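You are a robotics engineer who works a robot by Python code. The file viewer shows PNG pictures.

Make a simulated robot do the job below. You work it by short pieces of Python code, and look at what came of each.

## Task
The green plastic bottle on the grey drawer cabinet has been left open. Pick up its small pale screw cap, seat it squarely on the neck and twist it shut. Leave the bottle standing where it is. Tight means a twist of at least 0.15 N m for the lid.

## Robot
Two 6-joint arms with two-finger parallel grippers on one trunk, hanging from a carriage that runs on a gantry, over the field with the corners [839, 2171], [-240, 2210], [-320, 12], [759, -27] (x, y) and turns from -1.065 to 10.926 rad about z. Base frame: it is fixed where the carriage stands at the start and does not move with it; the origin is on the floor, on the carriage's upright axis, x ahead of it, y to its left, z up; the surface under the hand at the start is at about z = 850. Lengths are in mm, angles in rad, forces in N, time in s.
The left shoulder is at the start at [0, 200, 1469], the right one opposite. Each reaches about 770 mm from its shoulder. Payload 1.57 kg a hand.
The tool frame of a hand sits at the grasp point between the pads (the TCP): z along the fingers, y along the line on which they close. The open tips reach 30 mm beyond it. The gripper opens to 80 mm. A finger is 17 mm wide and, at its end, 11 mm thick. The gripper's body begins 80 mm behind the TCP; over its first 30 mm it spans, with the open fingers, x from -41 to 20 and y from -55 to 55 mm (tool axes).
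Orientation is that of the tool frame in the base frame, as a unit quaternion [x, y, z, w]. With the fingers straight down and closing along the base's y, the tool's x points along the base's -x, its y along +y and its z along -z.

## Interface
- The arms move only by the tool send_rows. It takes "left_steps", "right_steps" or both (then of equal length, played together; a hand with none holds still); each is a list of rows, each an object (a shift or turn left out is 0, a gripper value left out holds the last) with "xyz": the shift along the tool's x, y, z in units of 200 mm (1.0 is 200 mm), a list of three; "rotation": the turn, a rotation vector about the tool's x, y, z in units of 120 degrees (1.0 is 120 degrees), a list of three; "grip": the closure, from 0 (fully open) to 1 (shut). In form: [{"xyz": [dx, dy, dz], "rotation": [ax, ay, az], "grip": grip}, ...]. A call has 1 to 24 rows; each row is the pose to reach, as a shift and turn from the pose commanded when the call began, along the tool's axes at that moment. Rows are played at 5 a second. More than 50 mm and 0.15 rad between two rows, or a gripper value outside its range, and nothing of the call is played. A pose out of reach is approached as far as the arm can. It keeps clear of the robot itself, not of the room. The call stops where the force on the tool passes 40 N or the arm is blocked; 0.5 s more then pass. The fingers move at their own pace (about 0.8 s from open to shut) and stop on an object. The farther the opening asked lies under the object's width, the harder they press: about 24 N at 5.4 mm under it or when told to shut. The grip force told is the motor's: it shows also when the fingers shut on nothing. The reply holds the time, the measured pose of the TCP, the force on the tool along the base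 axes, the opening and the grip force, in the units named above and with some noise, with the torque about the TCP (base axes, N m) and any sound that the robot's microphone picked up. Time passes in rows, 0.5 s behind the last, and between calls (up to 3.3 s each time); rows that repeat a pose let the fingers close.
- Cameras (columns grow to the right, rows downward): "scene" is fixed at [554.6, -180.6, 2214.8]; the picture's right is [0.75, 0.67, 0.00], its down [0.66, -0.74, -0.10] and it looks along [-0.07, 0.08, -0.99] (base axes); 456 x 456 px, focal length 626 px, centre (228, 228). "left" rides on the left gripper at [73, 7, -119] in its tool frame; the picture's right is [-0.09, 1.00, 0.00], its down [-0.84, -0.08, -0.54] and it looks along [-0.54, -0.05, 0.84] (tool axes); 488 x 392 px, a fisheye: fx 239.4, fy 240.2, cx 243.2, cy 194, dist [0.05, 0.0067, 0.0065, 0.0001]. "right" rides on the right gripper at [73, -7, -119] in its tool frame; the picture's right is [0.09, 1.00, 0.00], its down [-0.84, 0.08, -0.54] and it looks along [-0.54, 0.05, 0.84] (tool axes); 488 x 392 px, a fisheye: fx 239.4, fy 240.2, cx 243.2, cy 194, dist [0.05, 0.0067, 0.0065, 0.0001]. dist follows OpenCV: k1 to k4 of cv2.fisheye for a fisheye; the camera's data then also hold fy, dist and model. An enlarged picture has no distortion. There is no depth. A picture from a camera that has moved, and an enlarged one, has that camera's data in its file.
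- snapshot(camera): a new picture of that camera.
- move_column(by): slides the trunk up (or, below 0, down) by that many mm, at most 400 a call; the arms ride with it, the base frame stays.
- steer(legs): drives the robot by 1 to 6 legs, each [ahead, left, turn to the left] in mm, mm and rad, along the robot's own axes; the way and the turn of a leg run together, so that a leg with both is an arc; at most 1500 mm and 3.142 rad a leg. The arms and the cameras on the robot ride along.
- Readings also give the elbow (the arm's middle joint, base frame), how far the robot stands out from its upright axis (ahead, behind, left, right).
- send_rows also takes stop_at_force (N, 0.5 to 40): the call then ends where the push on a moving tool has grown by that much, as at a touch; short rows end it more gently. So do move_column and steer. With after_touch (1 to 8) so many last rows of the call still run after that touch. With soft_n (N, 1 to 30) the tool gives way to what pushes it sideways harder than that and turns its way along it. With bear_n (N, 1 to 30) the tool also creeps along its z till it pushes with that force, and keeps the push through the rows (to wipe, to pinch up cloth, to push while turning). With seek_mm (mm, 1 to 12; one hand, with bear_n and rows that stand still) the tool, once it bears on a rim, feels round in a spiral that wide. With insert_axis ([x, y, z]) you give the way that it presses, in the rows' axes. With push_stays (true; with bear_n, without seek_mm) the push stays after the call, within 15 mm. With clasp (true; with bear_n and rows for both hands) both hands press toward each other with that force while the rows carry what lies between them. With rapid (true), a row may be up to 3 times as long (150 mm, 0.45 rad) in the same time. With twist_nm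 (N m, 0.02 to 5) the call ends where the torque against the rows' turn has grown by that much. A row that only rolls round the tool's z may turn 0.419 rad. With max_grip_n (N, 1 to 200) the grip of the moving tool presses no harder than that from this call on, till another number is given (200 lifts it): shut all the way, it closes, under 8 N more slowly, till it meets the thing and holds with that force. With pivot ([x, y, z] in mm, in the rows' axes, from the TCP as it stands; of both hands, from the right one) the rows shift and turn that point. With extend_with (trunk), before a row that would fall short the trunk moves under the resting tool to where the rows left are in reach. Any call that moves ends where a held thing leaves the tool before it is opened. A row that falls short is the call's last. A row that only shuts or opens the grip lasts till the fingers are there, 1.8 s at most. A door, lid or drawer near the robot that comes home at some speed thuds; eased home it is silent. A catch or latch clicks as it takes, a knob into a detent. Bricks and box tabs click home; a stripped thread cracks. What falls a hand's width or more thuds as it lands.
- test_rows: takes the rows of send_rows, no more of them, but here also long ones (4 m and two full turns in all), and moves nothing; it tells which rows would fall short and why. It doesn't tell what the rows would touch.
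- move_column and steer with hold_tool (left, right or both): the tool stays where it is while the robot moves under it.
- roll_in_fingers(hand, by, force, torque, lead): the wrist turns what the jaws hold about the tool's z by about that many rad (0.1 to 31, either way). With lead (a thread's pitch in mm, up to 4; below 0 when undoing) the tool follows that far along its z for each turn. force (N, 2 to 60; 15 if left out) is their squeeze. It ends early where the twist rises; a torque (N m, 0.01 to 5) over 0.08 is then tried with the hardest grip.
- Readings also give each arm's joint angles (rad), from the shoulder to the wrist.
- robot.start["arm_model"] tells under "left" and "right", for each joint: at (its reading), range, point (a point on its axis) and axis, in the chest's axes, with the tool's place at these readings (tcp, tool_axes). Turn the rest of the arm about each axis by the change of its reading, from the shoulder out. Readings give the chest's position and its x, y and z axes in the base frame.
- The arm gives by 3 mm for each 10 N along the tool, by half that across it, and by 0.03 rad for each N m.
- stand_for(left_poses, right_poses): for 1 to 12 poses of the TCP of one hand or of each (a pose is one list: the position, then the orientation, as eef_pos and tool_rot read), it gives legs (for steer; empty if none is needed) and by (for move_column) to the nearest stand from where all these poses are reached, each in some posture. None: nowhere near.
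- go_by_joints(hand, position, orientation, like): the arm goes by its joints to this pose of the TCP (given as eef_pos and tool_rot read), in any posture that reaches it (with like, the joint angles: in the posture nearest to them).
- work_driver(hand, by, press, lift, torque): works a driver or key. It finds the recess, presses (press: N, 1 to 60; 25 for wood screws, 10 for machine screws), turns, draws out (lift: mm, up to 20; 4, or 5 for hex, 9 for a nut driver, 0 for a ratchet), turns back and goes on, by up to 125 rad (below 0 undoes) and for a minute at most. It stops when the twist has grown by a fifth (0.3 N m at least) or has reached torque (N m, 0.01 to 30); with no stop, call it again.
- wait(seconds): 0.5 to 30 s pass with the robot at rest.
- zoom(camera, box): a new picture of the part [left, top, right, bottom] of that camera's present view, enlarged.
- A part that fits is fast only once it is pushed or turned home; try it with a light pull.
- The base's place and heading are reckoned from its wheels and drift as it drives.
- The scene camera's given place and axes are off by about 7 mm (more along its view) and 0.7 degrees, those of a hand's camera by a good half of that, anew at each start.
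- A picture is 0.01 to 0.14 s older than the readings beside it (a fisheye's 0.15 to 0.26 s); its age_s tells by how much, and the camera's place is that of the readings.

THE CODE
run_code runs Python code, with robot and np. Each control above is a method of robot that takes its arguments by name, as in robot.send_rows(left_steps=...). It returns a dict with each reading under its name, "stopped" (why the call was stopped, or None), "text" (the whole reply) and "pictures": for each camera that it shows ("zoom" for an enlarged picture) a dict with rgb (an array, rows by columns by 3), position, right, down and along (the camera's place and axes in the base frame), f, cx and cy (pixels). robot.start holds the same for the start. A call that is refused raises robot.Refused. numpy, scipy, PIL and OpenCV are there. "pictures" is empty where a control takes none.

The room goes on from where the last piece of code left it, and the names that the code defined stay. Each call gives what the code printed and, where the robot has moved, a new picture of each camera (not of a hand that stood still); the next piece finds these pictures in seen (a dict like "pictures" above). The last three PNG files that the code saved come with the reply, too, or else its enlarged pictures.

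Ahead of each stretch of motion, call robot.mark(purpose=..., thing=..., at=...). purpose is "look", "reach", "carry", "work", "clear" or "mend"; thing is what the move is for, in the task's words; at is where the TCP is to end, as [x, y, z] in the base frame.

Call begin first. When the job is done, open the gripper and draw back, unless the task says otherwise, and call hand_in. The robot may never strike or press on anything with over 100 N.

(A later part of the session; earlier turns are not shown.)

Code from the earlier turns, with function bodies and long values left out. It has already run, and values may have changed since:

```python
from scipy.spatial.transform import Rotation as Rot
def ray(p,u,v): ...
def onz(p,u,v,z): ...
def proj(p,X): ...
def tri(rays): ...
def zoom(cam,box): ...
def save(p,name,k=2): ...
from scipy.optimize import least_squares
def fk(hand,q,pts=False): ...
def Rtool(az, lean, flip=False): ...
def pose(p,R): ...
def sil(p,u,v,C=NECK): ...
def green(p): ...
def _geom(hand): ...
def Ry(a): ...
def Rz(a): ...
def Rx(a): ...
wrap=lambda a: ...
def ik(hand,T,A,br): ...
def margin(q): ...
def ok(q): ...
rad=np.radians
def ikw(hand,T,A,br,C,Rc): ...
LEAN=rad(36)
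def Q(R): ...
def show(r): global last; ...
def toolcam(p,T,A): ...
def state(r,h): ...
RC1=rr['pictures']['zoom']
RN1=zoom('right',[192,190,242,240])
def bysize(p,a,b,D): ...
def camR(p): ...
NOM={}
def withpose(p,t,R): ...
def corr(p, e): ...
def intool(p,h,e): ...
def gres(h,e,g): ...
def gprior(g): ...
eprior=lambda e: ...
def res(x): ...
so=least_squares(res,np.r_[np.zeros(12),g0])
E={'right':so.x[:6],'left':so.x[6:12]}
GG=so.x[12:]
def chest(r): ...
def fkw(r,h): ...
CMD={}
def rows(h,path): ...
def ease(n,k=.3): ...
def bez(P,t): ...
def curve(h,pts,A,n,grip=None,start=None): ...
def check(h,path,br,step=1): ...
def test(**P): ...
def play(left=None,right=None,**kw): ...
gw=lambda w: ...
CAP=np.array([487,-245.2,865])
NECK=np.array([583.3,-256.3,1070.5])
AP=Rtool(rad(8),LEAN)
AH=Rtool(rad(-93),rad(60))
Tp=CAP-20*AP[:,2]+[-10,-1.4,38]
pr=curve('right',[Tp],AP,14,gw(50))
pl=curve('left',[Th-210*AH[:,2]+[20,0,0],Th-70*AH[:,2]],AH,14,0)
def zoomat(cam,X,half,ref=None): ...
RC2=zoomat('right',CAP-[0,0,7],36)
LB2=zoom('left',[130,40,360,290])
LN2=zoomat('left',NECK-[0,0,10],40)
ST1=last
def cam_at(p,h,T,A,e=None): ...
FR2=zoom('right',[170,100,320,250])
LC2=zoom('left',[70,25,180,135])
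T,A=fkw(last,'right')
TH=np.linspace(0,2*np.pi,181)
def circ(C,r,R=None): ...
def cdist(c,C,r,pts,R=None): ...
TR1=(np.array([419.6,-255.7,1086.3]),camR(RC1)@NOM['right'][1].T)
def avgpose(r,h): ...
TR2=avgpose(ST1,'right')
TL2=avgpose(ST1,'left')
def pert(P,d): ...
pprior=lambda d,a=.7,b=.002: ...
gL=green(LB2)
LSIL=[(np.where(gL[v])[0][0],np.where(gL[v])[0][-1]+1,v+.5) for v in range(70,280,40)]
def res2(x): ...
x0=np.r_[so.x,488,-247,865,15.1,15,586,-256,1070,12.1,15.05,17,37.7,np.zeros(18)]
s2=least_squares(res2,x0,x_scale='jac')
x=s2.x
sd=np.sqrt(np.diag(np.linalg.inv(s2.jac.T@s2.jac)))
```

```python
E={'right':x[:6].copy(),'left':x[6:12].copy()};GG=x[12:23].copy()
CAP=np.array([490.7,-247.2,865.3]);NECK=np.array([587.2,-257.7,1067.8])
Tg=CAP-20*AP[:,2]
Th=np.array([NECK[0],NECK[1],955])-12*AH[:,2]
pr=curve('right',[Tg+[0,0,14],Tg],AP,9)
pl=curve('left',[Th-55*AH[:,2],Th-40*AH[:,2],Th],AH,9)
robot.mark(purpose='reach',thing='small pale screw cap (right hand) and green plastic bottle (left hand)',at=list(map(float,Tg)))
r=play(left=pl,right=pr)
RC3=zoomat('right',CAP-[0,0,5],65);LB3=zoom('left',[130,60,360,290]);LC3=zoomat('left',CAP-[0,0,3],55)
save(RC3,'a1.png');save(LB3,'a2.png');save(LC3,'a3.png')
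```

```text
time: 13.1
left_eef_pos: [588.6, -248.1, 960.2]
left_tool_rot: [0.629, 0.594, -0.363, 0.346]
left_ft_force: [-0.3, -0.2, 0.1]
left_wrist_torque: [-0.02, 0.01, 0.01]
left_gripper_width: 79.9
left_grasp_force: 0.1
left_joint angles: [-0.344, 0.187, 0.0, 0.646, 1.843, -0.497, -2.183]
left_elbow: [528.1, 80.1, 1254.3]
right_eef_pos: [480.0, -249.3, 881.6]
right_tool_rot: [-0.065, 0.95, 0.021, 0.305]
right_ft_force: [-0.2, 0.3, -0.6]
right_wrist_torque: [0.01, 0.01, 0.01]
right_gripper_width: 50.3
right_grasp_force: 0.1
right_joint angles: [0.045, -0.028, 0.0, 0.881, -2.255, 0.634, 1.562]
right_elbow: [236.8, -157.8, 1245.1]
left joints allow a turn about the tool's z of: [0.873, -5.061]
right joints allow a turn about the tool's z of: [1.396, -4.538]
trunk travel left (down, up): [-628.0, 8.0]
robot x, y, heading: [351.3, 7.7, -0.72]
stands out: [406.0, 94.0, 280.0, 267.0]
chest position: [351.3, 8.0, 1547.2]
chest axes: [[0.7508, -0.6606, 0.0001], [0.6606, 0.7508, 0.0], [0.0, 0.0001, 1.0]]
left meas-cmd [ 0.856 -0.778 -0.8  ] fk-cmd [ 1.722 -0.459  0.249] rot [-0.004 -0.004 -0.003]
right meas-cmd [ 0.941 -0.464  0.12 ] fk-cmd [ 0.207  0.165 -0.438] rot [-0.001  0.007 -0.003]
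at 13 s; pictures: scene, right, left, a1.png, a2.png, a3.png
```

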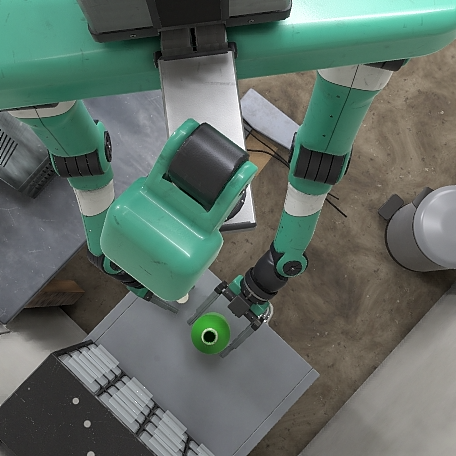

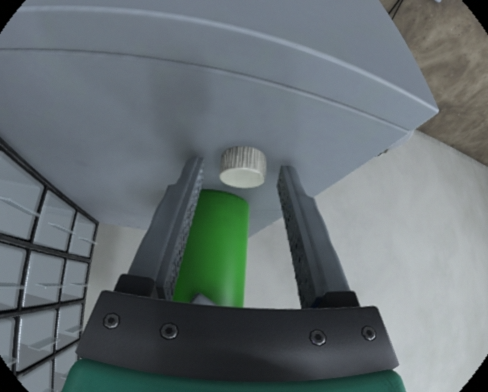

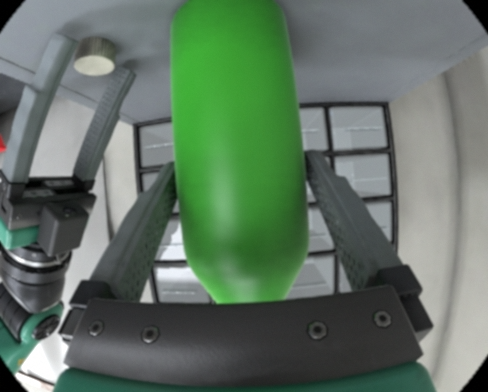

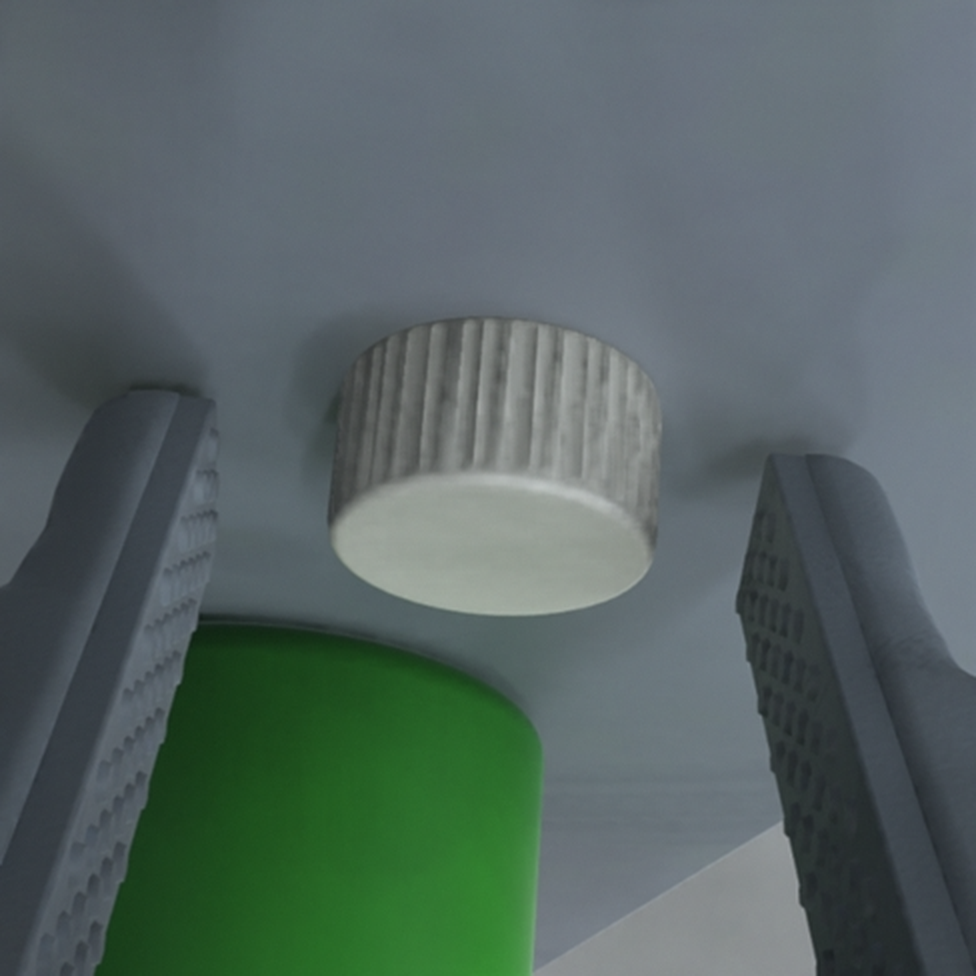

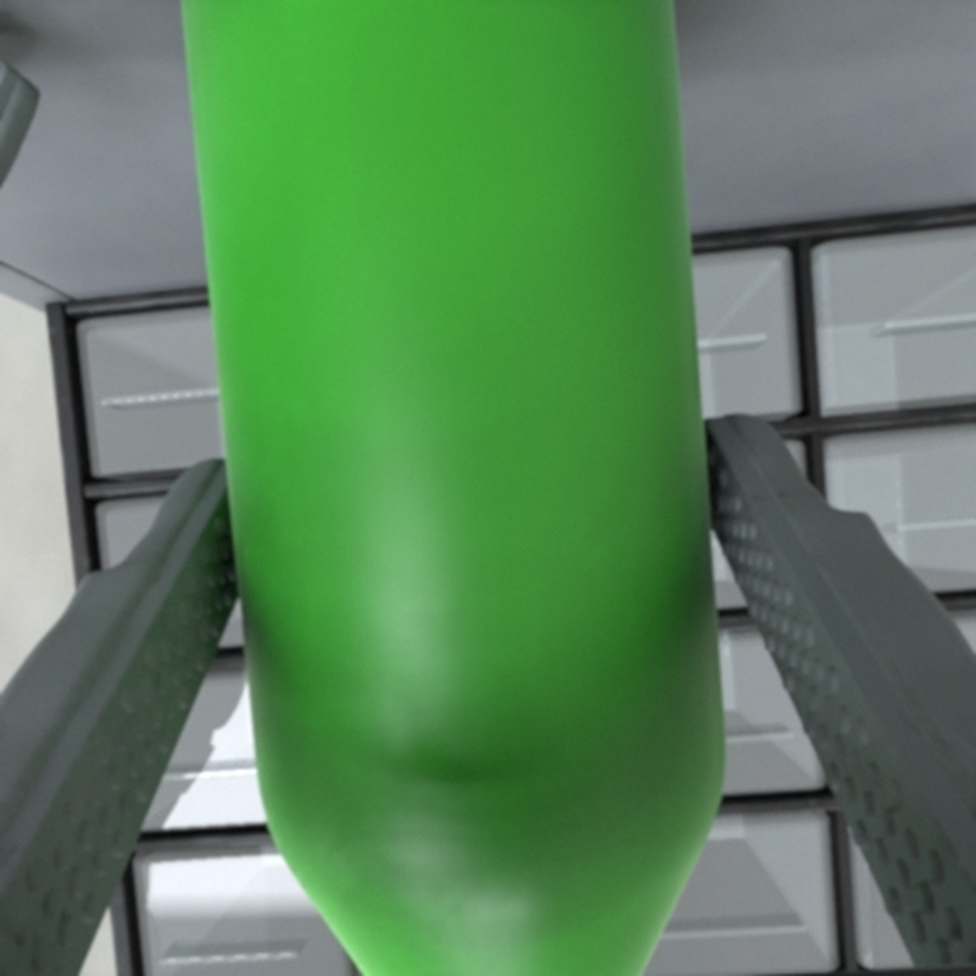

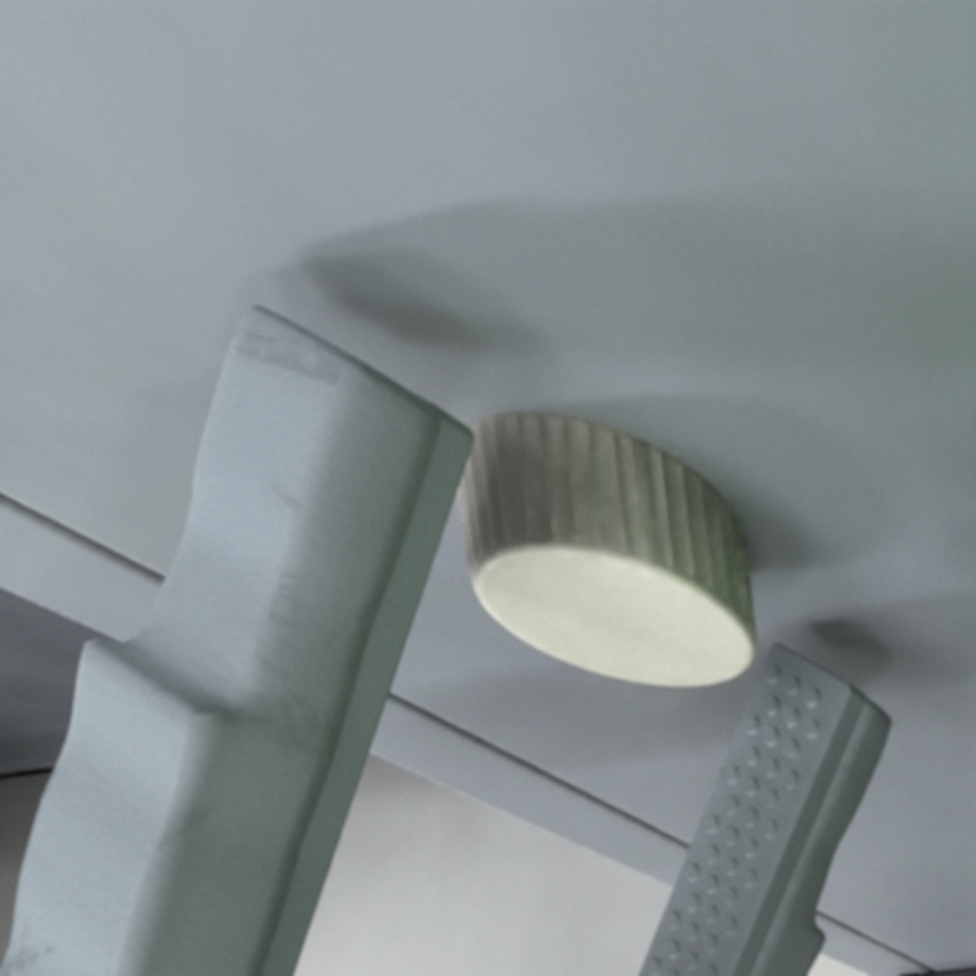

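```python
ST2=last;Z=np.array([0,0,1.]);RC,HC,RN,RR,HN,RB=15.2,14.9,12.13,15.09,16.6,37.8
TR3=avgpose(last,'right');TL3=avgpose(last,'left')
c=cam_at(RC3,'right',*TR3)
f=lambda p:cdist(c,p,RC-.4,[(510,615),(400,596),(620,594),(329,530),(656,553)])+cdist(c,p-HC*Z,RC,[(490,317),(400,331),(590,336),(350,370),(645,375)])
o=least_squares(f,CAP);print(o.x,o.fun,'in tool',TR3[1].T@(o.x-TR3[0]))
tips=np.array([[a,y*(GG[0]-40+50.2/2),GG[1]] for y in(-1,1) for a in (GG[2],-GG[2])]);TW=TR3[0]+tips@TR3[1].T;print(TW,(TW[0]+TW[2])/2)
c=cam_at(LC3,'left',*TL3)
f=lambda p:cdist(c,p,RC-.4,[(680,687),(560,660),(755,650),(473,580),(500,622)])+cdist(c,p-HC*Z,RC,[(530,411),(620,431),(700,475),(745,535),(480,421)])
o=least_squares(f,CAP);print(o.x,o.fun);print(2*proj(c,TW))
c=cam_at(LB3,'left',*TL3);g=green(LB3)
for v in range(20,200,40):
    u=np.where(g[v])[0];print('  ',v,np.round(sil(c,u[0],v+.5,TL3[0]+12*TL3[1][:,2]),1),np.round(sil(c,u[-1]+1,v+.5,TL3[0]+12*TL3[1][:,2]),1))
```

```text
[ 490.675 -246.938  864.923] [ 0.441 -0.029 -0.183  0.534  0.715  0.863  0.518  0.437 -1.287 -1.595] in tool [ 0.445  0.513 19.863]
[[ 493.548 -273.402  852.71 ]
 [ 506.714 -271.594  862.246]
 [ 486.425 -221.686  852.737]
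 [ 499.591 -219.877  862.274]] [ 489.987 -247.544  852.724]
[ 491.542 -247.559  863.84 ] [ 0.725  0.623 -0.324 -0.135 -0.693  0.934  0.44  -0.073 -0.52  -0.653]
[[769.329 647.164]
 [847.234 691.343]
 [360.102 380.772]
 [463.757 438.692]]
   20 [-38.1 878.9] [ 37.3 884.7]
   60 [-38.1 890.6] [ 37.4 896.6]
   100 [-38.1 902.5] [ 37.4 908.5]
   140 [-38.4 914.5] [ 37.4 920.5]
   180 [-38.1 926.5] [ 37.4 932.6]
at 13 s; pictures: none, as the robot has not moved
```

```python
robot.mark(purpose='reach',thing='small pale screw cap (right hand) and green plastic bottle (left hand)',at=list(map(float,Tg)))
r=play(left=[(Th,AH,gw(69.5))]*2,right=[(Tg,AP,gw(30)),(Tg,AP,1)])
RC4=zoomat('right',CAP-[0,0,5],50);LC4=zoomat('left',CAP-[0,0,3],55);SN1=zoom('scene',[190,315,230,355])
save(RC4,'a1.png');save(LC4,'a2.png');save(SN1,'a3.png')
```

```text
time: 14.5
left_eef_pos: [588.6, -248.1, 960.1]
left_tool_rot: [0.629, 0.594, -0.363, 0.346]
left_ft_force: [0.0, 0.1, 0.0]
left_mean force: [-0.02, -0.13, -0.09]
left_wrist_torque: [0.05, 0.01, -0.01]
left_gripper_width: 72.0
left_grasp_force: 13.0
left_joint angles: [-0.344, 0.187, 0.0, 0.646, 1.843, -0.497, -2.183]
left_elbow: [528.1, 80.1, 1254.3]
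right_eef_pos: [480.0, -249.2, 881.6]
right_tool_rot: [-0.065, 0.95, 0.022, 0.305]
right_ft_force: [0.2, 0.0, -0.6]
right_mean force: [0.01, -0.16, -0.1]
right_wrist_torque: [0.0, 0.0, 0.01]
right_gripper_width: 28.7
right_grasp_force: 24.4
right_joint angles: [0.045, -0.028, 0.0, 0.881, -2.255, 0.634, 1.562]
right_elbow: [236.8, -157.8, 1245.1]
left joints allow a turn about the tool's z of: [0.873, -5.061]
right joints allow a turn about the tool's z of: [1.396, -4.538]
trunk travel left (down, up): [-628.0, 8.0]
robot x, y, heading: [351.3, 7.7, -0.72]
stands out: [403.0, 94.0, 280.0, 267.0]
chest position: [351.3, 8.1, 1547.2]
chest axes: [[0.7508, -0.6606, 0.0], [0.6606, 0.7508, 0.0], [0.0, 0.0, 1.0]]
left meas-cmd [ 0.856 -0.778 -0.9  ] fk-cmd [ 1.722 -0.3    0.215] rot [-0.004 -0.004 -0.003]
right meas-cmd [ 0.941 -0.364  0.12 ] fk-cmd [ 0.207  0.332 -0.465] rot [ 0.001  0.007 -0.002]
at 15 s; pictures: scene, right, left, a1.png, a2.png, a3.png
```

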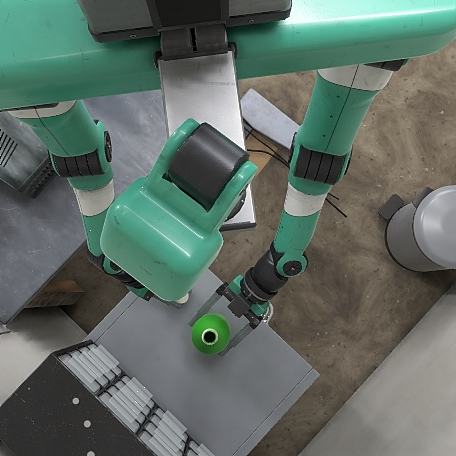

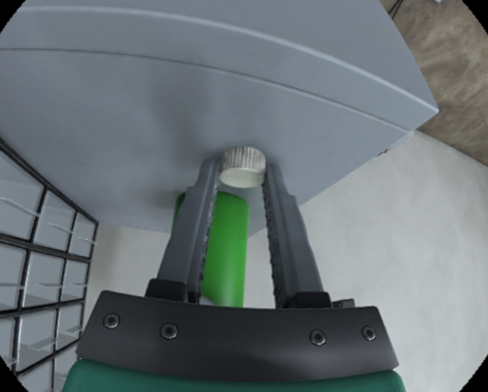

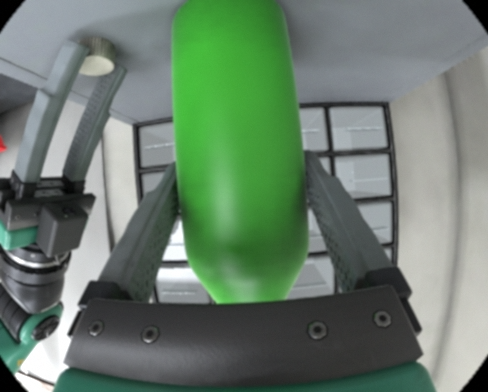

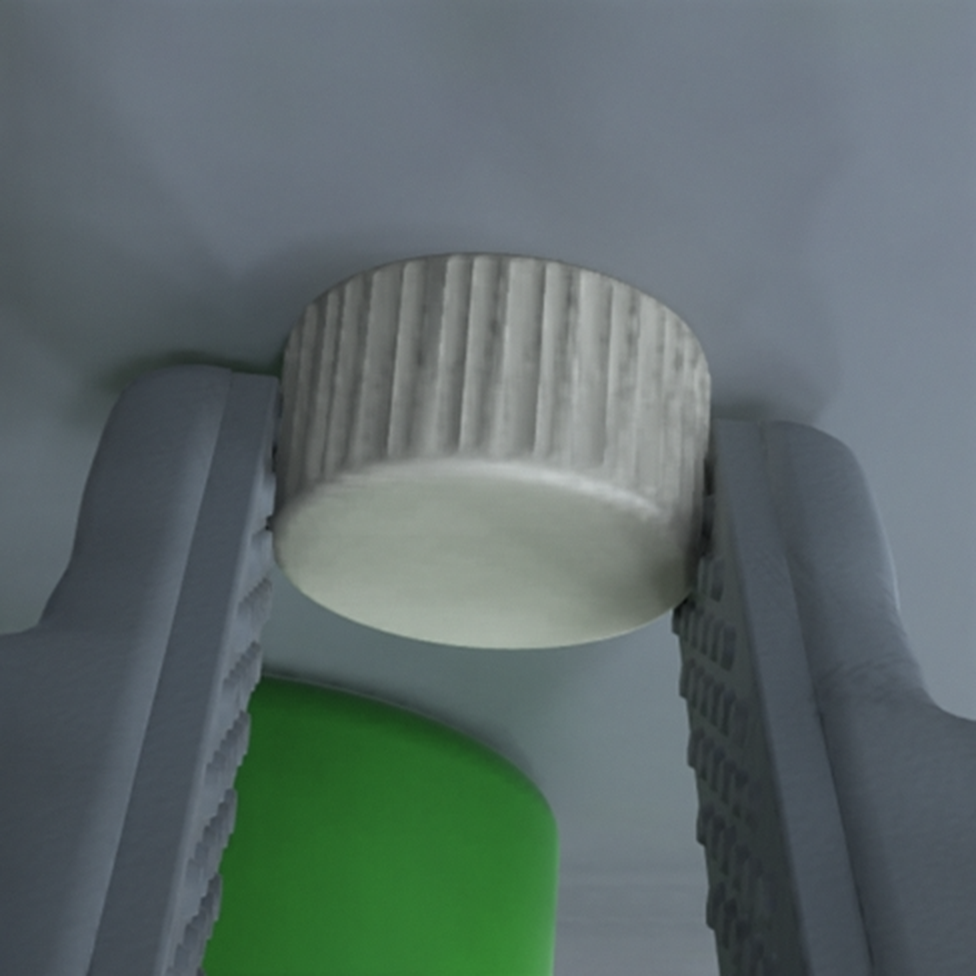

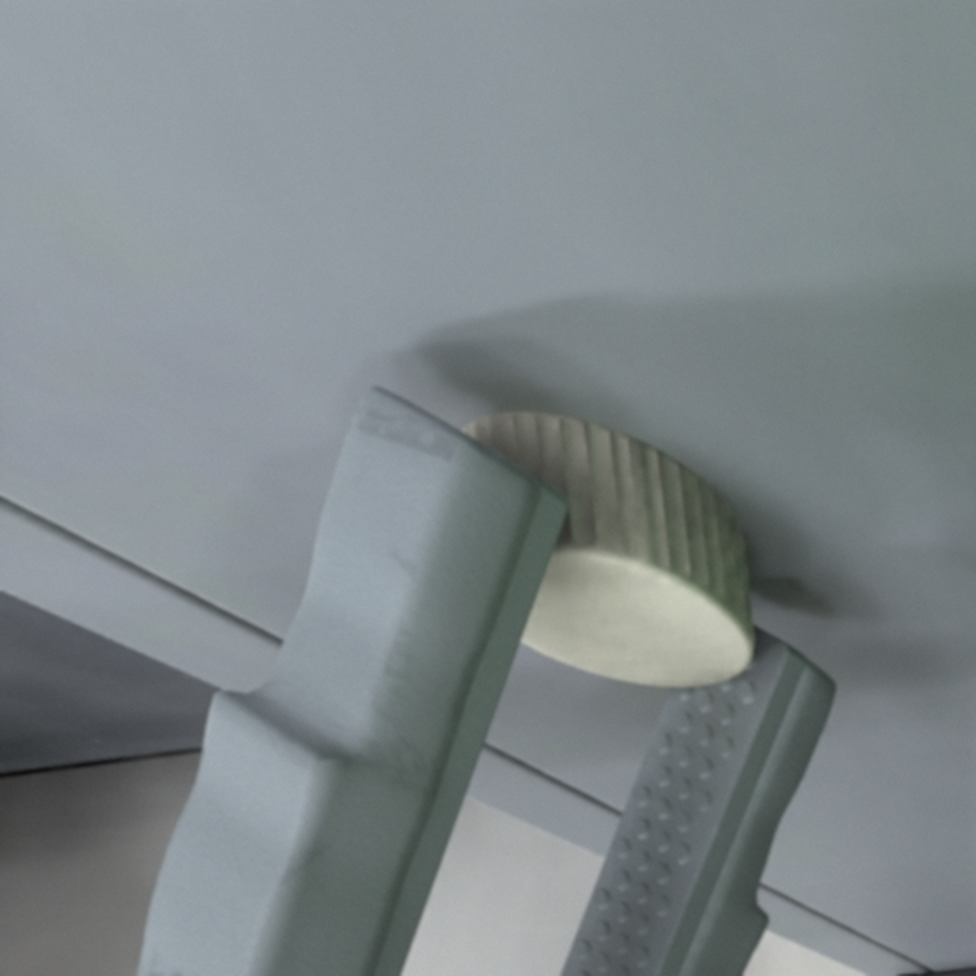

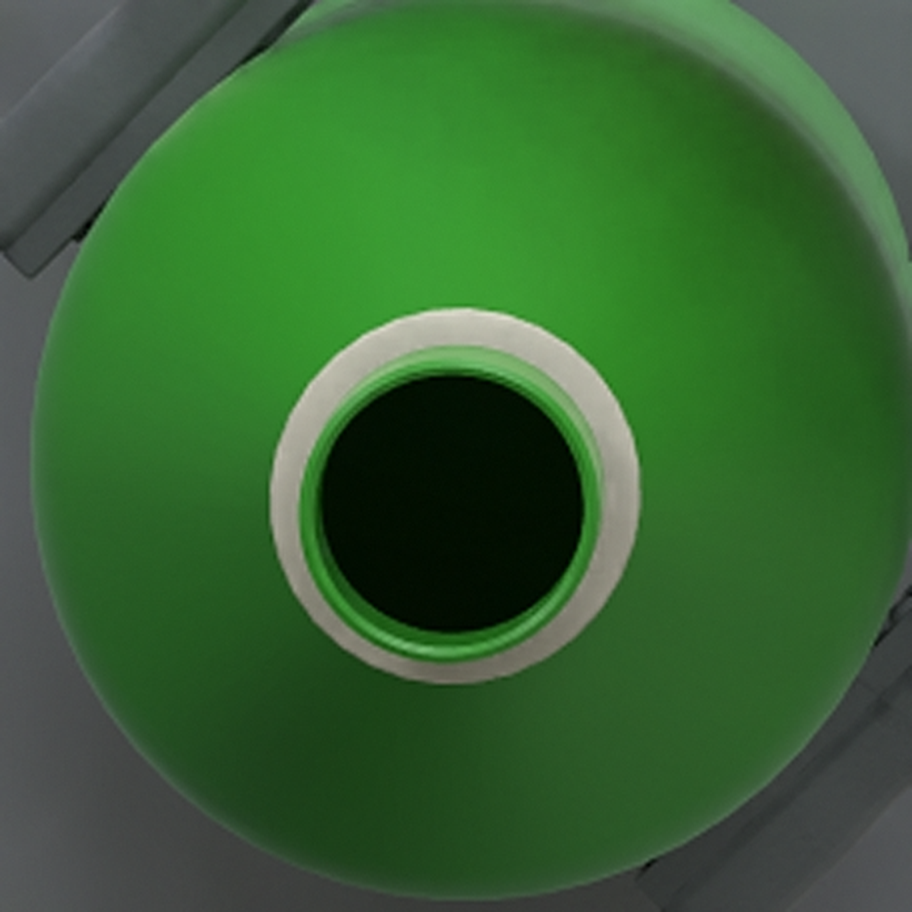

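```python
ST3=last
print('stroke')
for az in list(range(100,80,-4))+list(range(80,10,-14))+[10,6,2]:
    A=Rtool(rad(az),LEAN);T=np.array([587.7,-257.7,1073])-20*A[:,2];print(az,ikw('right',T,A,1,*chest(last)))
GP=np.array([0.4,0.1,19.9])  # middle of the cap's top in the tool frame
def capose(p,az,grip=None):
    A=Rtool(az,LEAN);return (np.array(p)-A@GP,A,grip)
NECK=np.array([587.6,-257.7,1067.8]);AZ1=rad(90)
p0=Tg+AP@GP;p1=NECK+[0,0,HC+9]
n=22;pr=[]
for t in ease(n,.2):
    p=bez([p0,p0+[-8,0,120],p0+[-5,0,255],p1+[-45,5,28],p1],t)
    a=np.interp(t,[0,.15,.35,1],[0,.04,.2,1])
    pr.append(capose(p,rad(8)+(AZ1-rad(8))*a))
    print(np.round(p),round(np.degrees(rad(8)+(AZ1-rad(8))*a)),ikw('right',pr[-1][0],pr[-1][1],1,*chest(last)))
test(right=pr)
```

```text
stroke
100 None
96 [-0.127  0.824  0.     0.476 -2.669  1.72   0.842]
92 [-0.113  0.745  0.     0.641 -2.641  1.77   0.931]
88 [-0.1    0.686  0.     0.759 -2.616  1.793  1.011]
84 [-0.088  0.634  0.     0.858 -2.593  1.805  1.087]
80 [-0.077  0.587  0.     0.945 -2.572  1.808  1.16 ]
66 [-0.047  0.441  0.     1.202 -2.521  1.779  1.405]
52 [-0.034  0.31   0.     1.411 -2.507  1.707  1.64 ]
38 [-0.045  0.189  0.     1.587 -2.532  1.604  1.877]
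24 [-0.086  0.081  0.     1.729 -2.603  1.48   2.129]
10 [-0.165 -0.008  0.     1.835 -2.728  1.351  2.418]
6 [-0.194 -0.029  0.     1.858 -2.775  1.316  2.51 ]
2 [-0.227 -0.047  0.     1.878 -2.827  1.285  2.608]
[ 490. -247.  868.] 8 [ 0.054 -0.041  0.     0.914 -2.268  0.654  1.57 ]
[ 490. -247.  878.] 9 [ 0.059 -0.073  0.     1.007 -2.323  0.702  1.631]
[ 489. -247.  893.] 9 [ 0.068 -0.117  0.     1.141 -2.391  0.778  1.706]
[ 488. -247.  915.] 10 [ 0.079 -0.164  0.     1.299 -2.455  0.879  1.781]
[ 488. -247.  942.] 12 [ 0.093 -0.201  0.     1.46  -2.503  1.     1.837]
[ 488. -247.  967.] 16 [ 0.115 -0.208  0.     1.585 -2.526  1.145  1.838]
[ 489. -248.  992.] 19 [ 0.13  -0.2    0.     1.685 -2.536  1.279  1.835]
[ 492. -248. 1015.] 23 [ 0.137 -0.179  0.     1.763 -2.538  1.402  1.832]
[ 495. -248. 1035.] 28 [ 0.141 -0.136  0.     1.81  -2.53   1.527  1.808]
[ 500. -249. 1053.] 34 [ 0.138 -0.079  0.     1.828 -2.517  1.644  1.774]
[ 506. -249. 1069.] 40 [ 0.127 -0.015  0.     1.824 -2.503  1.744  1.739]
[ 512. -250. 1081.] 45 [ 0.11   0.053  0.     1.799 -2.49   1.827  1.699]
[ 520. -251. 1091.] 51 [ 0.088  0.124  0.     1.753 -2.48   1.892  1.652]
[ 529. -251. 1098.] 57 [ 0.063  0.195  0.     1.687 -2.476  1.94   1.596]
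[ 538. -252. 1103.] 62 [ 0.035  0.267  0.     1.601 -2.48   1.972  1.529]
[ 548. -253. 1104.] 68 [ 0.006  0.341  0.     1.496 -2.492  1.989  1.449]
[ 558. -255. 1104.] 74 [-0.024  0.418  0.     1.37  -2.513  1.991  1.357]
[ 568. -256. 1101.] 80 [-0.053  0.499  0.     1.222 -2.541  1.974  1.255]
[ 577. -257. 1098.] 84 [-0.077  0.572  0.     1.079 -2.57   1.946  1.163]
[ 583. -257. 1094.] 87 [-0.094  0.63   0.     0.958 -2.593  1.915  1.091]
[ 586. -258. 1092.] 89 [-0.104  0.669  0.     0.875 -2.608  1.89   1.046]
[ 588. -258. 1092.] 90 [-0.108  0.683  0.     0.845 -2.613  1.88   1.03 ]
every row is in reach
at 15 s; pictures: scene
```

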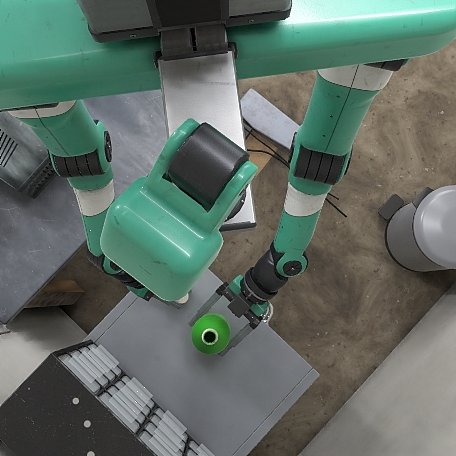

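```python
AZ1=rad(91);pr=[]
for t in ease(21,.2):
    p=bez([p0,p0+[-8,0,120],p0+[-5,0,250],p1+[-42,5,20],p1],t)
    pr.append(capose(p,rad(8)+(AZ1-rad(8))*np.interp(t,[0,.15,.35,1],[0,.04,.18,1])))
robot.mark(purpose='carry',thing='small pale screw cap',at=list(map(float,pr[-1][0])))
r=play(right=pr)
RC5=zoomat('right',NECK+[0,0,3],60);RC5b=zoomat('right',p1-[0,0,5],50);SN2=zoom('scene',[190,315,230,355])
save(RC5,'a1.png');save(SN2,'a3.png')
```

```text
time: 19.2
left_eef_pos: [588.6, -248.0, 960.1]
left_tool_rot: [0.629, 0.594, -0.363, 0.346]
left_ft_force: [0.2, 0.9, -0.2]
left_wrist_torque: [-0.01, 0.0, 0.03]
left_gripper_width: 71.9
left_grasp_force: 12.7
left_joint angles: [-0.344, 0.187, 0.0, 0.646, 1.843, -0.497, -2.183]
left_elbow: [528.1, 80.1, 1254.3]
right_eef_pos: [587.9, -268.5, 1110.0]
right_tool_rot: [0.678, -0.666, -0.223, -0.217]
right_ft_force: [0.1, 0.4, 0.2]
right_wrist_torque: [-0.01, -0.02, 0.0]
right_gripper_width: 28.7
right_grasp_force: 23.7
right_joint angles: [-0.112, 0.689, 0.0, 0.833, -2.615, 1.881, 1.016]
right_elbow: [397.8, -267.1, 1334.0]
right joints allow a turn about the tool's z of: [1.92, -4.014]
trunk travel left (down, up): [-628.0, 8.0]
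robot x, y, heading: [351.3, 7.7, -0.72]
stands out: [497.0, 94.0, 280.0, 269.0]
chest position: [351.3, 8.1, 1547.2]
chest axes: [[0.7507, -0.6606, 0.0], [0.6606, 0.7507, 0.0], [0.0, 0.0, 1.0]]
right meas-cmd [0.002 0.57  1.965] fk-cmd [-0.295  1.546  0.119] rot [0.004 0.003 0.001]
at 19 s; pictures: scene, right, a1.png, a3.png
```

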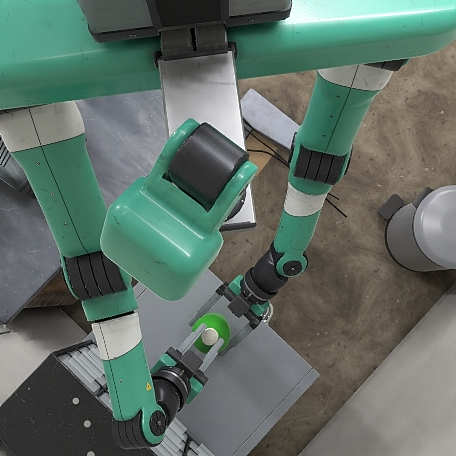

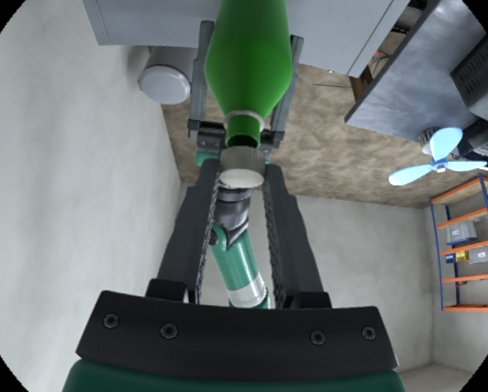

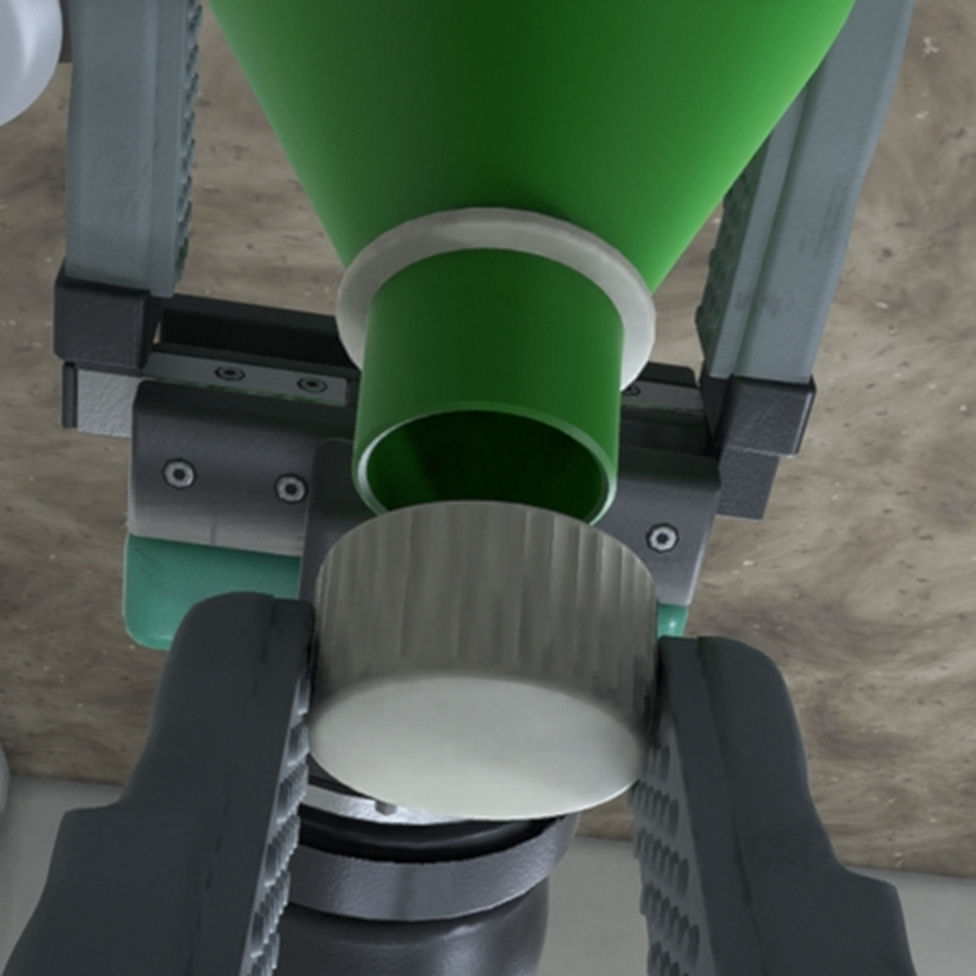

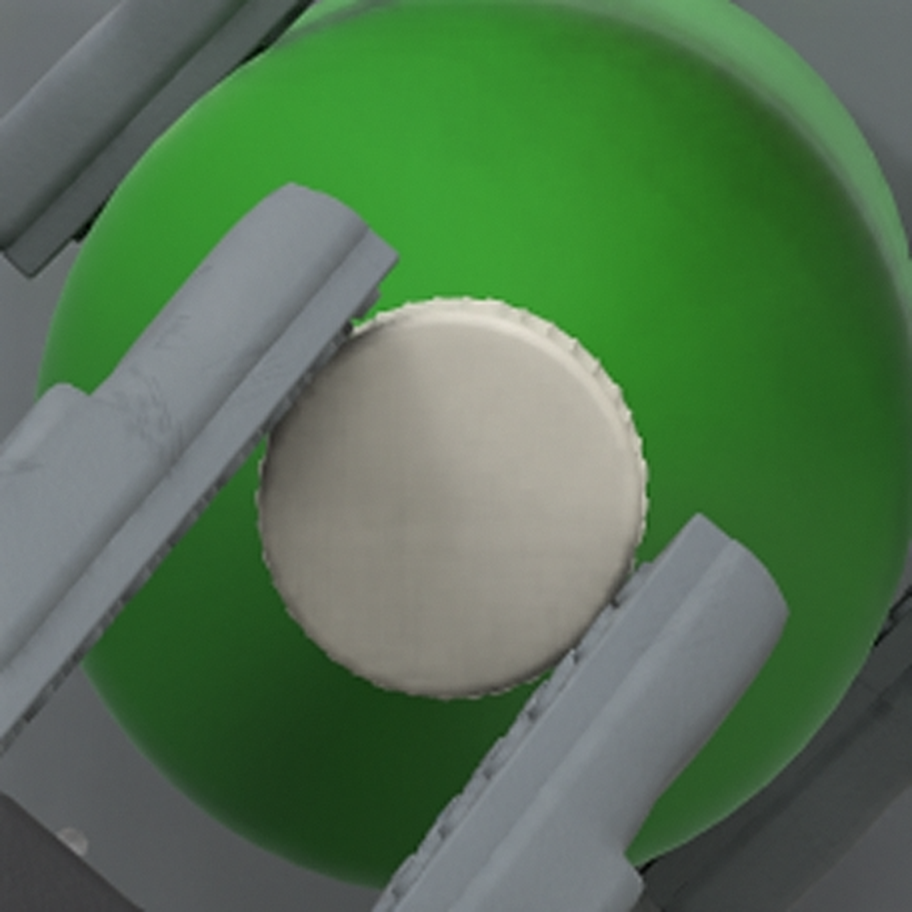

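```python
ST4=last
from scipy.ndimage import map_coordinates,gaussian_filter
def edgepts(c,C,r,sel,w=6,R=None):
    im=gaussian_filter(np.asarray(c['rgb']).astype(float),(.8,.8,0));u=proj(c,circ(C,r,R));t=np.gradient(u,axis=0);t/=np.linalg.norm(t,axis=1)[:,None];n=np.c_[t[:,1],-t[:,0]]
    o=np.array(c['position'])-C;rel=np.degrees(np.abs(wrap(TH-np.arctan2(o[1],o[0]))));out=[];S=np.arange(-w,w+.01,.25)
    for i in range(0,180,2):
        if not sel[0]<=rel[i]<=sel[1]:continue
        P=u[i]+S[:,None]*n[i];v=np.stack([map_coordinates(im[...,k],[P[:,1]-.5,P[:,0]-.5],order=2) for k in range(3)],1)
        g=np.linalg.norm(np.gradient(v,axis=0),axis=1);j=g.argmax()
        if 0<j<len(S)-1:out.append(P[j]*2)
    return out
def fitc(c,C,specs,z=None,w=6):
    C=np.array(C,float)
    for ww in (w,2.5):
        pts=[edgepts(c,C+dz*Z,r,sel,ww) for dz,r,sel in specs]
        f=lambda p:sum([cdist(c,p+dz*Z,r,q) for (dz,r,sel),q in zip(specs,pts)],[])+([] if z is None else [(p[2]-z)*100])
        o=least_squares(f,C,loss='soft_l1',f_scale=.4);C=o.x
    return C,round(float(np.median(np.abs(o.fun))),2),len(o.fun)
TR4=avgpose(last,'right');c=cam_at(RC5,'right',*TR4)
CS=[(0,RC-.5,(125,180)),(-HC,RC-.1,(0,70))]
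print('cap',fitc(c,TR4[0]+TR4[1]@GP,CS),TR4[0]+TR4[1]@GP)
print('neck',fitc(c,NECK,[(0,RN,(75,115)),(-HN-.6,RR,(0,75)),(-HN+.6,RR,(95,120))]))
print('neck by hand',bysize(c,(352/2,468/2),(618/2,488/2),2*RN),bysize(c,(335/2,312/2),(656/2,332/2),2*RR))
c3=cam_at(RC4,'right',*TR3);k=fitc(c3,CAP,CS);print('in hand at pick',TR3[1].T@(k[0]-TR3[0]),k)
c3=cam_at(RC5b,'right',*TR3);k=fitc(c3,CAP,CS);print('in hand now',TR3[1].T@(k[0]-TR3[0]),k)
print('scene ring',onz(SN1,455.5/2,496/2,1051.2),'neck',onz(SN1,450.5/2,510/2,1067.8),'cap',onz(SN2,453.5/2,498/2,1085.5))
print(fitc(SN1,onz(SN1,455.5/2,496/2,1051.2),[(0,14.95,(0,180))],1051.2,3),fitc(SN2,onz(SN2,453.5/2,498/2,1085.5)+7.4*Z,[(0,RC-.2,(115,180)),(-HC,RC-.2,(0,65))],1092.9,3))
```

```text
cap (array([ 587.772, -258.996, 1094.121]), 0.7, 60) [ 587.437 -256.583 1092.784]
neck (array([ 587.429, -253.247, 1063.805]), 0.74, 47)
neck by hand [ 588.54  -256.137 1065.465] [ 588.658 -256.705 1048.706]
in hand at pick [ 0.613 -0.015 19.258] (array([ 490.262, -247.528,  865.317]), 0.22, 56)
in hand now [ 1.347 -0.184 17.953] (array([ 488.941, -247.881,  865.949]), 0.57, 58)
scene ring [ 584.567 -263.887 1051.2  ] neck [ 584.575 -263.779 1067.8  ] cap [ 583.67  -261.651 1085.5  ]
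(array([ 584.526, -263.884, 1051.2  ]), 0.52, 91) (array([ 583.615, -261.593, 1092.9  ]), 0.44, 61)
at 19 s; pictures: none, as the robot has not moved
```

```python
GP=np.array([0.55,0,19.4])
c=cam_at(RC5,'right',*TR3);Ct=TR3[0]+TR3[1]@np.array([0.613,-0.015,19.258])
print('slip check px',cdist(c,Ct,RC-.5,[(505,819),(400,801),(600,801)]),cdist(c,Ct-HC*Z,RC-.1,[(475,500),(385,513),(590,524)]))
T0,A0c=CMD['right'];pc=T0+A0c@GP+[0.95,-2.0,0];A1_=Rot.from_rotvec([-.007,-.002,0]).as_matrix()@A0c
pr=[(pc-[0,0,d]-A1_@GP,A1_) for d in (3,6,8.5,10.5,12,13.5,15,16.5,18,19,20,21,22,23,24,25,26)]
robot.mark(purpose='carry',thing='small pale screw cap',at=list(map(float,pr[-4][0])))
r=play(right=pr,stop_at_force=3)
RC6=zoomat('right',NECK+[0,0,-3],50);SN3=zoom('scene',[190,315,230,355])
save(RC6,'a1.png');save(SN3,'a3.png')
```

```text
slip check px [np.float64(0.07547299578305312), np.float64(-2.3241818450251457), np.float64(-1.291190533082803)] [np.float64(1.9902860093514512), np.float64(1.5617123611791064), np.float64(1.2879221266268268)]
time: 22.1
left_eef_pos: [588.5, -248.2, 960.1]
left_tool_rot: [0.629, 0.594, -0.363, 0.346]
left_ft_force: [-0.6, -0.8, 0.4]
left_wrist_torque: [0.04, 0.01, -0.01]
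left_gripper_width: 71.9
left_grasp_force: 13.1
left_joint angles: [-0.344, 0.187, 0.0, 0.644, 1.845, -0.497, -2.185]
left_elbow: [528.1, 80.1, 1254.3]
right_eef_pos: [588.0, -270.9, 1090.5]
right_tool_rot: [0.68, -0.667, -0.218, -0.213]
right_ft_force: [0.8, 0.7, -0.2]
right_wrist_torque: [0.1, -0.03, 0.0]
right_gripper_width: 28.7
right_grasp_force: 23.8
right_joint angles: [-0.112, 0.726, 0.0, 0.688, -2.639, 1.782, 0.956]
right_elbow: [403.6, -273.1, 1345.1]
right joints allow a turn about the tool's z of: [1.92, -3.84]
trunk travel left (down, up): [-628.0, 8.0]
robot x, y, heading: [351.3, 7.7, -0.72]
stands out: [496.0, 94.0, 280.0, 269.0]
chest position: [351.3, 8.1, 1547.1]
chest axes: [[0.7507, -0.6606, 0.0], [0.6606, 0.7507, 0.0], [0.0, 0.0, 1.0]]
stopped in row 12 (right hand): the force on the tool changed by as much as was asked; the commanded pose now lies on the row's line, as far along as the tool got
right meas-cmd [-0.816  0.057  8.389] fk-cmd [-0.17   0.617  7.9  ] rot [-0.002  0.003  0.002]
at 22 s; pictures: scene, right, a1.png, a3.png
```

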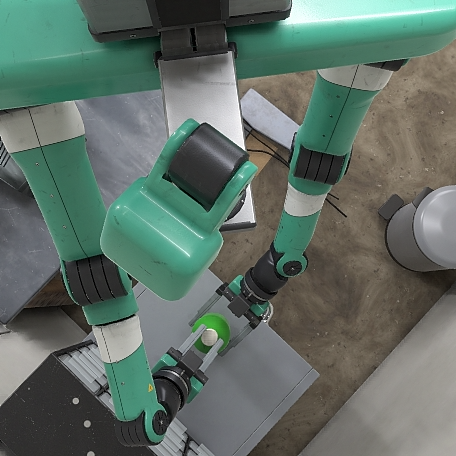

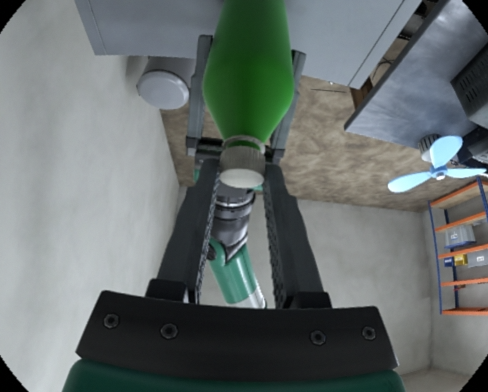

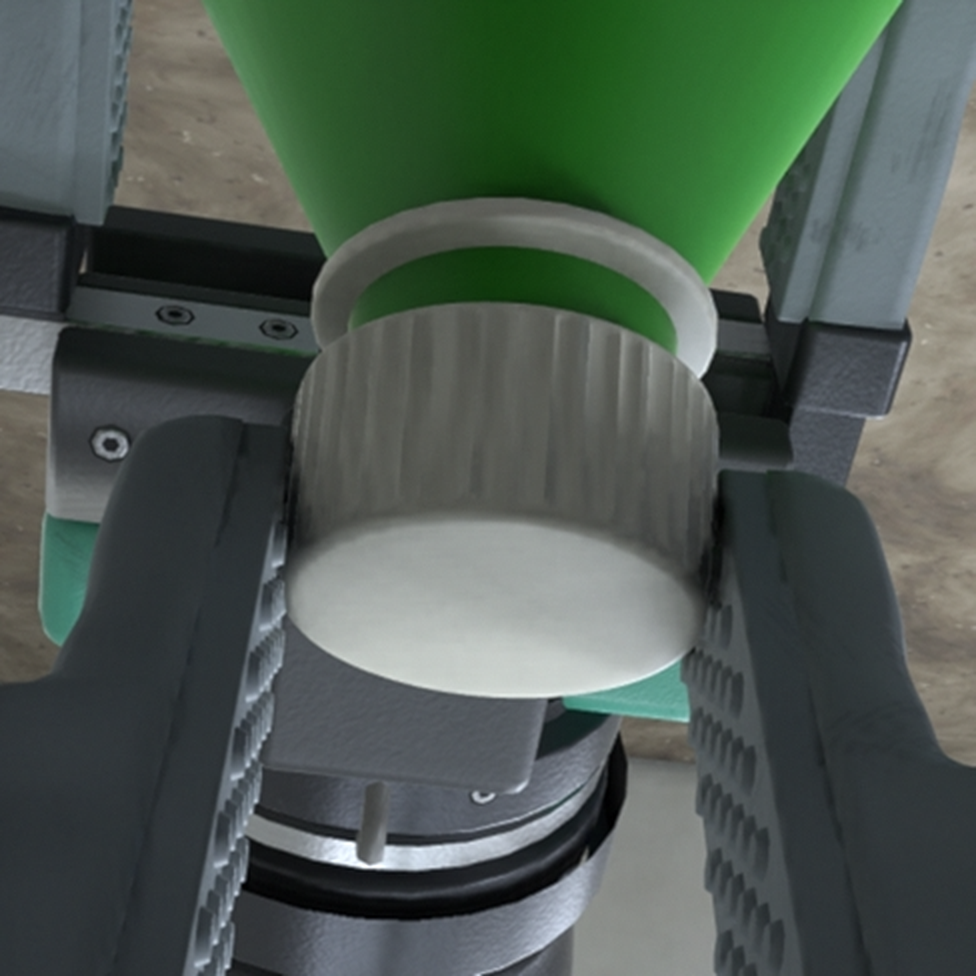

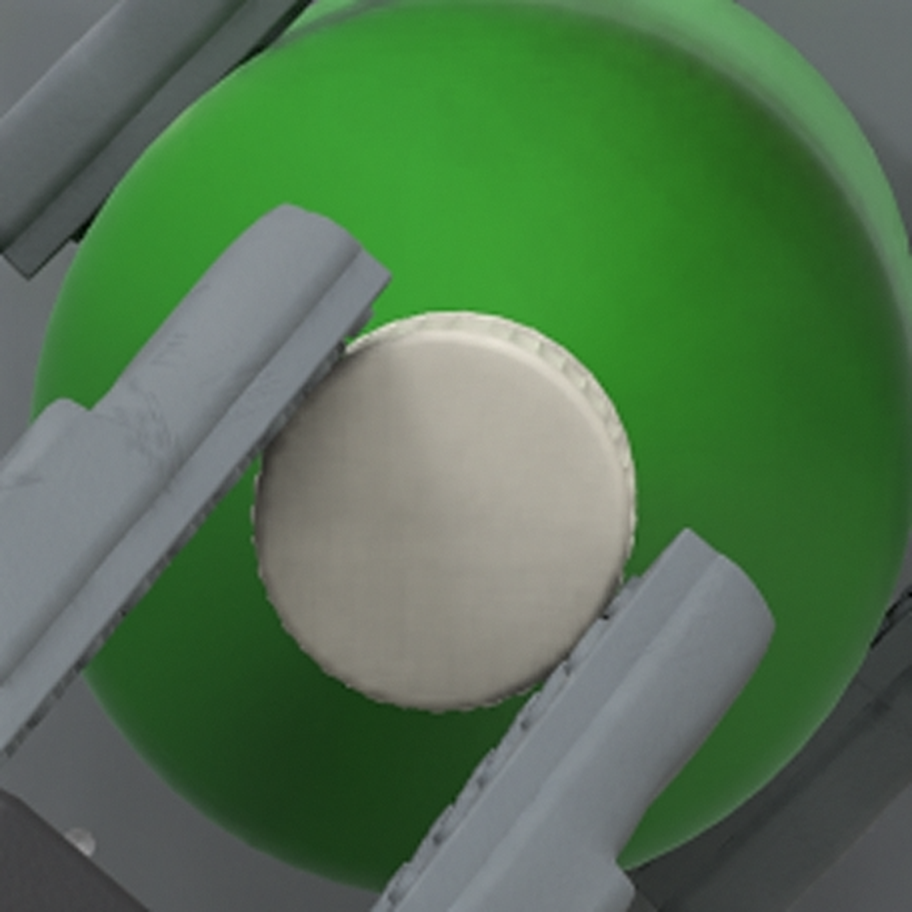

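```python
def gap(p,P,ringpts,cappts,xy=None):
    c=cam_at(p,'right',*P);xy=(P[0]+P[1]@GP)[:2] if xy is None else xy
    a=least_squares(lambda z:cdist(c,np.r_[xy,z],RR,ringpts),[1050.]);b=least_squares(lambda z:cdist(c,np.r_[xy,z],RC-.1,cappts),[1058.])
    return xy,a.x[0],b.x[0],b.x[0]-a.x[0],np.round(a.fun,1),np.round(b.fun,1)
print(gap(RC6,avgpose(last,'right'),[(505,197),(400,212),(620,221)],[(490,302),(390,314),(610,322)]))
CMD['right']=(pc-[0,0,19]-A1_@GP,A1_)
def turn(dazdeg,n,dz=0,pre=0,grip=None,k=.15,shift=(0,0)):
    T0,A0c=CMD['right'];p=T0+A0c@GP;out=[]
    for i,t in enumerate(ease(n,k)):
        A=Rz(rad(dazdeg)*t)@A0c;out.append((p+[shift[0]*t,shift[1]*t,dz*t+pre*min(1,(i+1)/2)]-A@GP,A,grip))
    return out
def azof(A): return np.degrees(np.arctan2(-A[0,1],A[1,1]))
def twist(r):
    T,A=state(r,'right');F=np.array(r.get('right_mean force',r['right_ft_force']));M=np.array(r['right_wrist_torque'])-np.cross(A@GP/1000,F)
    Tl,Al=state(r,'left');Fl=np.array(r.get('left_mean force',r['left_ft_force']));Ml=np.array(r['left_wrist_torque'])-np.cross(Al[:,2]*.012,Fl)
    print('az',round(azof(A),1),'cap top',T+A@GP,'right M',M,'left M',Ml)
pr=turn(-85,18,dz=-.7,pre=-1.2)
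robot.mark(purpose='work',thing='small pale screw cap',at=list(map(float,pr[-1][0])))
r=play(right=pr,twist_nm=0.15);twist(r)
RC7=zoomat('right',NECK+[0,0,-3],50);SN4=zoom('scene',[190,315,230,355])
save(RC7,'a1.png');save(SN4,'a3.png')
```

```text
(array([ 588.118, -259.799]), np.float64(1050.7920692773255), np.float64(1058.8646967553257), np.float64(8.072627478000186), array([ 0.7,  0.1, -0.8]), array([ 0. ,  0.4, -0.4]))
time: 26.4
left_eef_pos: [588.4, -248.4, 960.2]
left_tool_rot: [0.629, 0.593, -0.363, 0.347]
left_ft_force: [-0.1, -0.6, -0.9]
left_wrist_torque: [-0.03, -0.01, -0.02]
left_gripper_width: 71.9
left_grasp_force: 12.5
left_joint angles: [-0.346, 0.19, 0.0, 0.639, 1.854, -0.499, -2.197]
left_elbow: [525.5, 79.2, 1256.6]
right_eef_pos: [576.2, -260.8, 1089.6]
right_tool_rot: [-0.049, 0.95, 0.017, 0.307]
right_ft_force: [0.3, 1.8, 2.7]
right_wrist_torque: [0.2, 0.09, 0.02]
right_gripper_width: 28.7
right_grasp_force: 23.9
right_joint angles: [-0.192, -0.024, 0.0, 1.854, -2.775, 1.323, 2.512]
right_elbow: [241.7, -154.6, 1244.3]
right joints allow a turn about the tool's z of: [0.349, -5.411]
trunk travel left (down, up): [-628.0, 8.0]
robot x, y, heading: [351.3, 7.7, -0.72]
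stands out: [403.0, 94.0, 280.0, 274.0]
chest position: [351.3, 8.1, 1547.2]
chest axes: [[0.7508, -0.6606, 0.0], [0.6606, 0.7508, 0.0], [0.0, 0.0, 1.0]]
right meas-cmd [-1.668  0.417  2.389] fk-cmd [-1.774  1.35   1.606] rot [ 0.004 -0.004 -0.001]
az 5.9 cap top [ 587.046 -259.635 1073.548] right M [0.168 0.124 0.001] left M [-0.036 -0.01  -0.019]
at 26 s; pictures: scene, right, a1.png, a3.png
```

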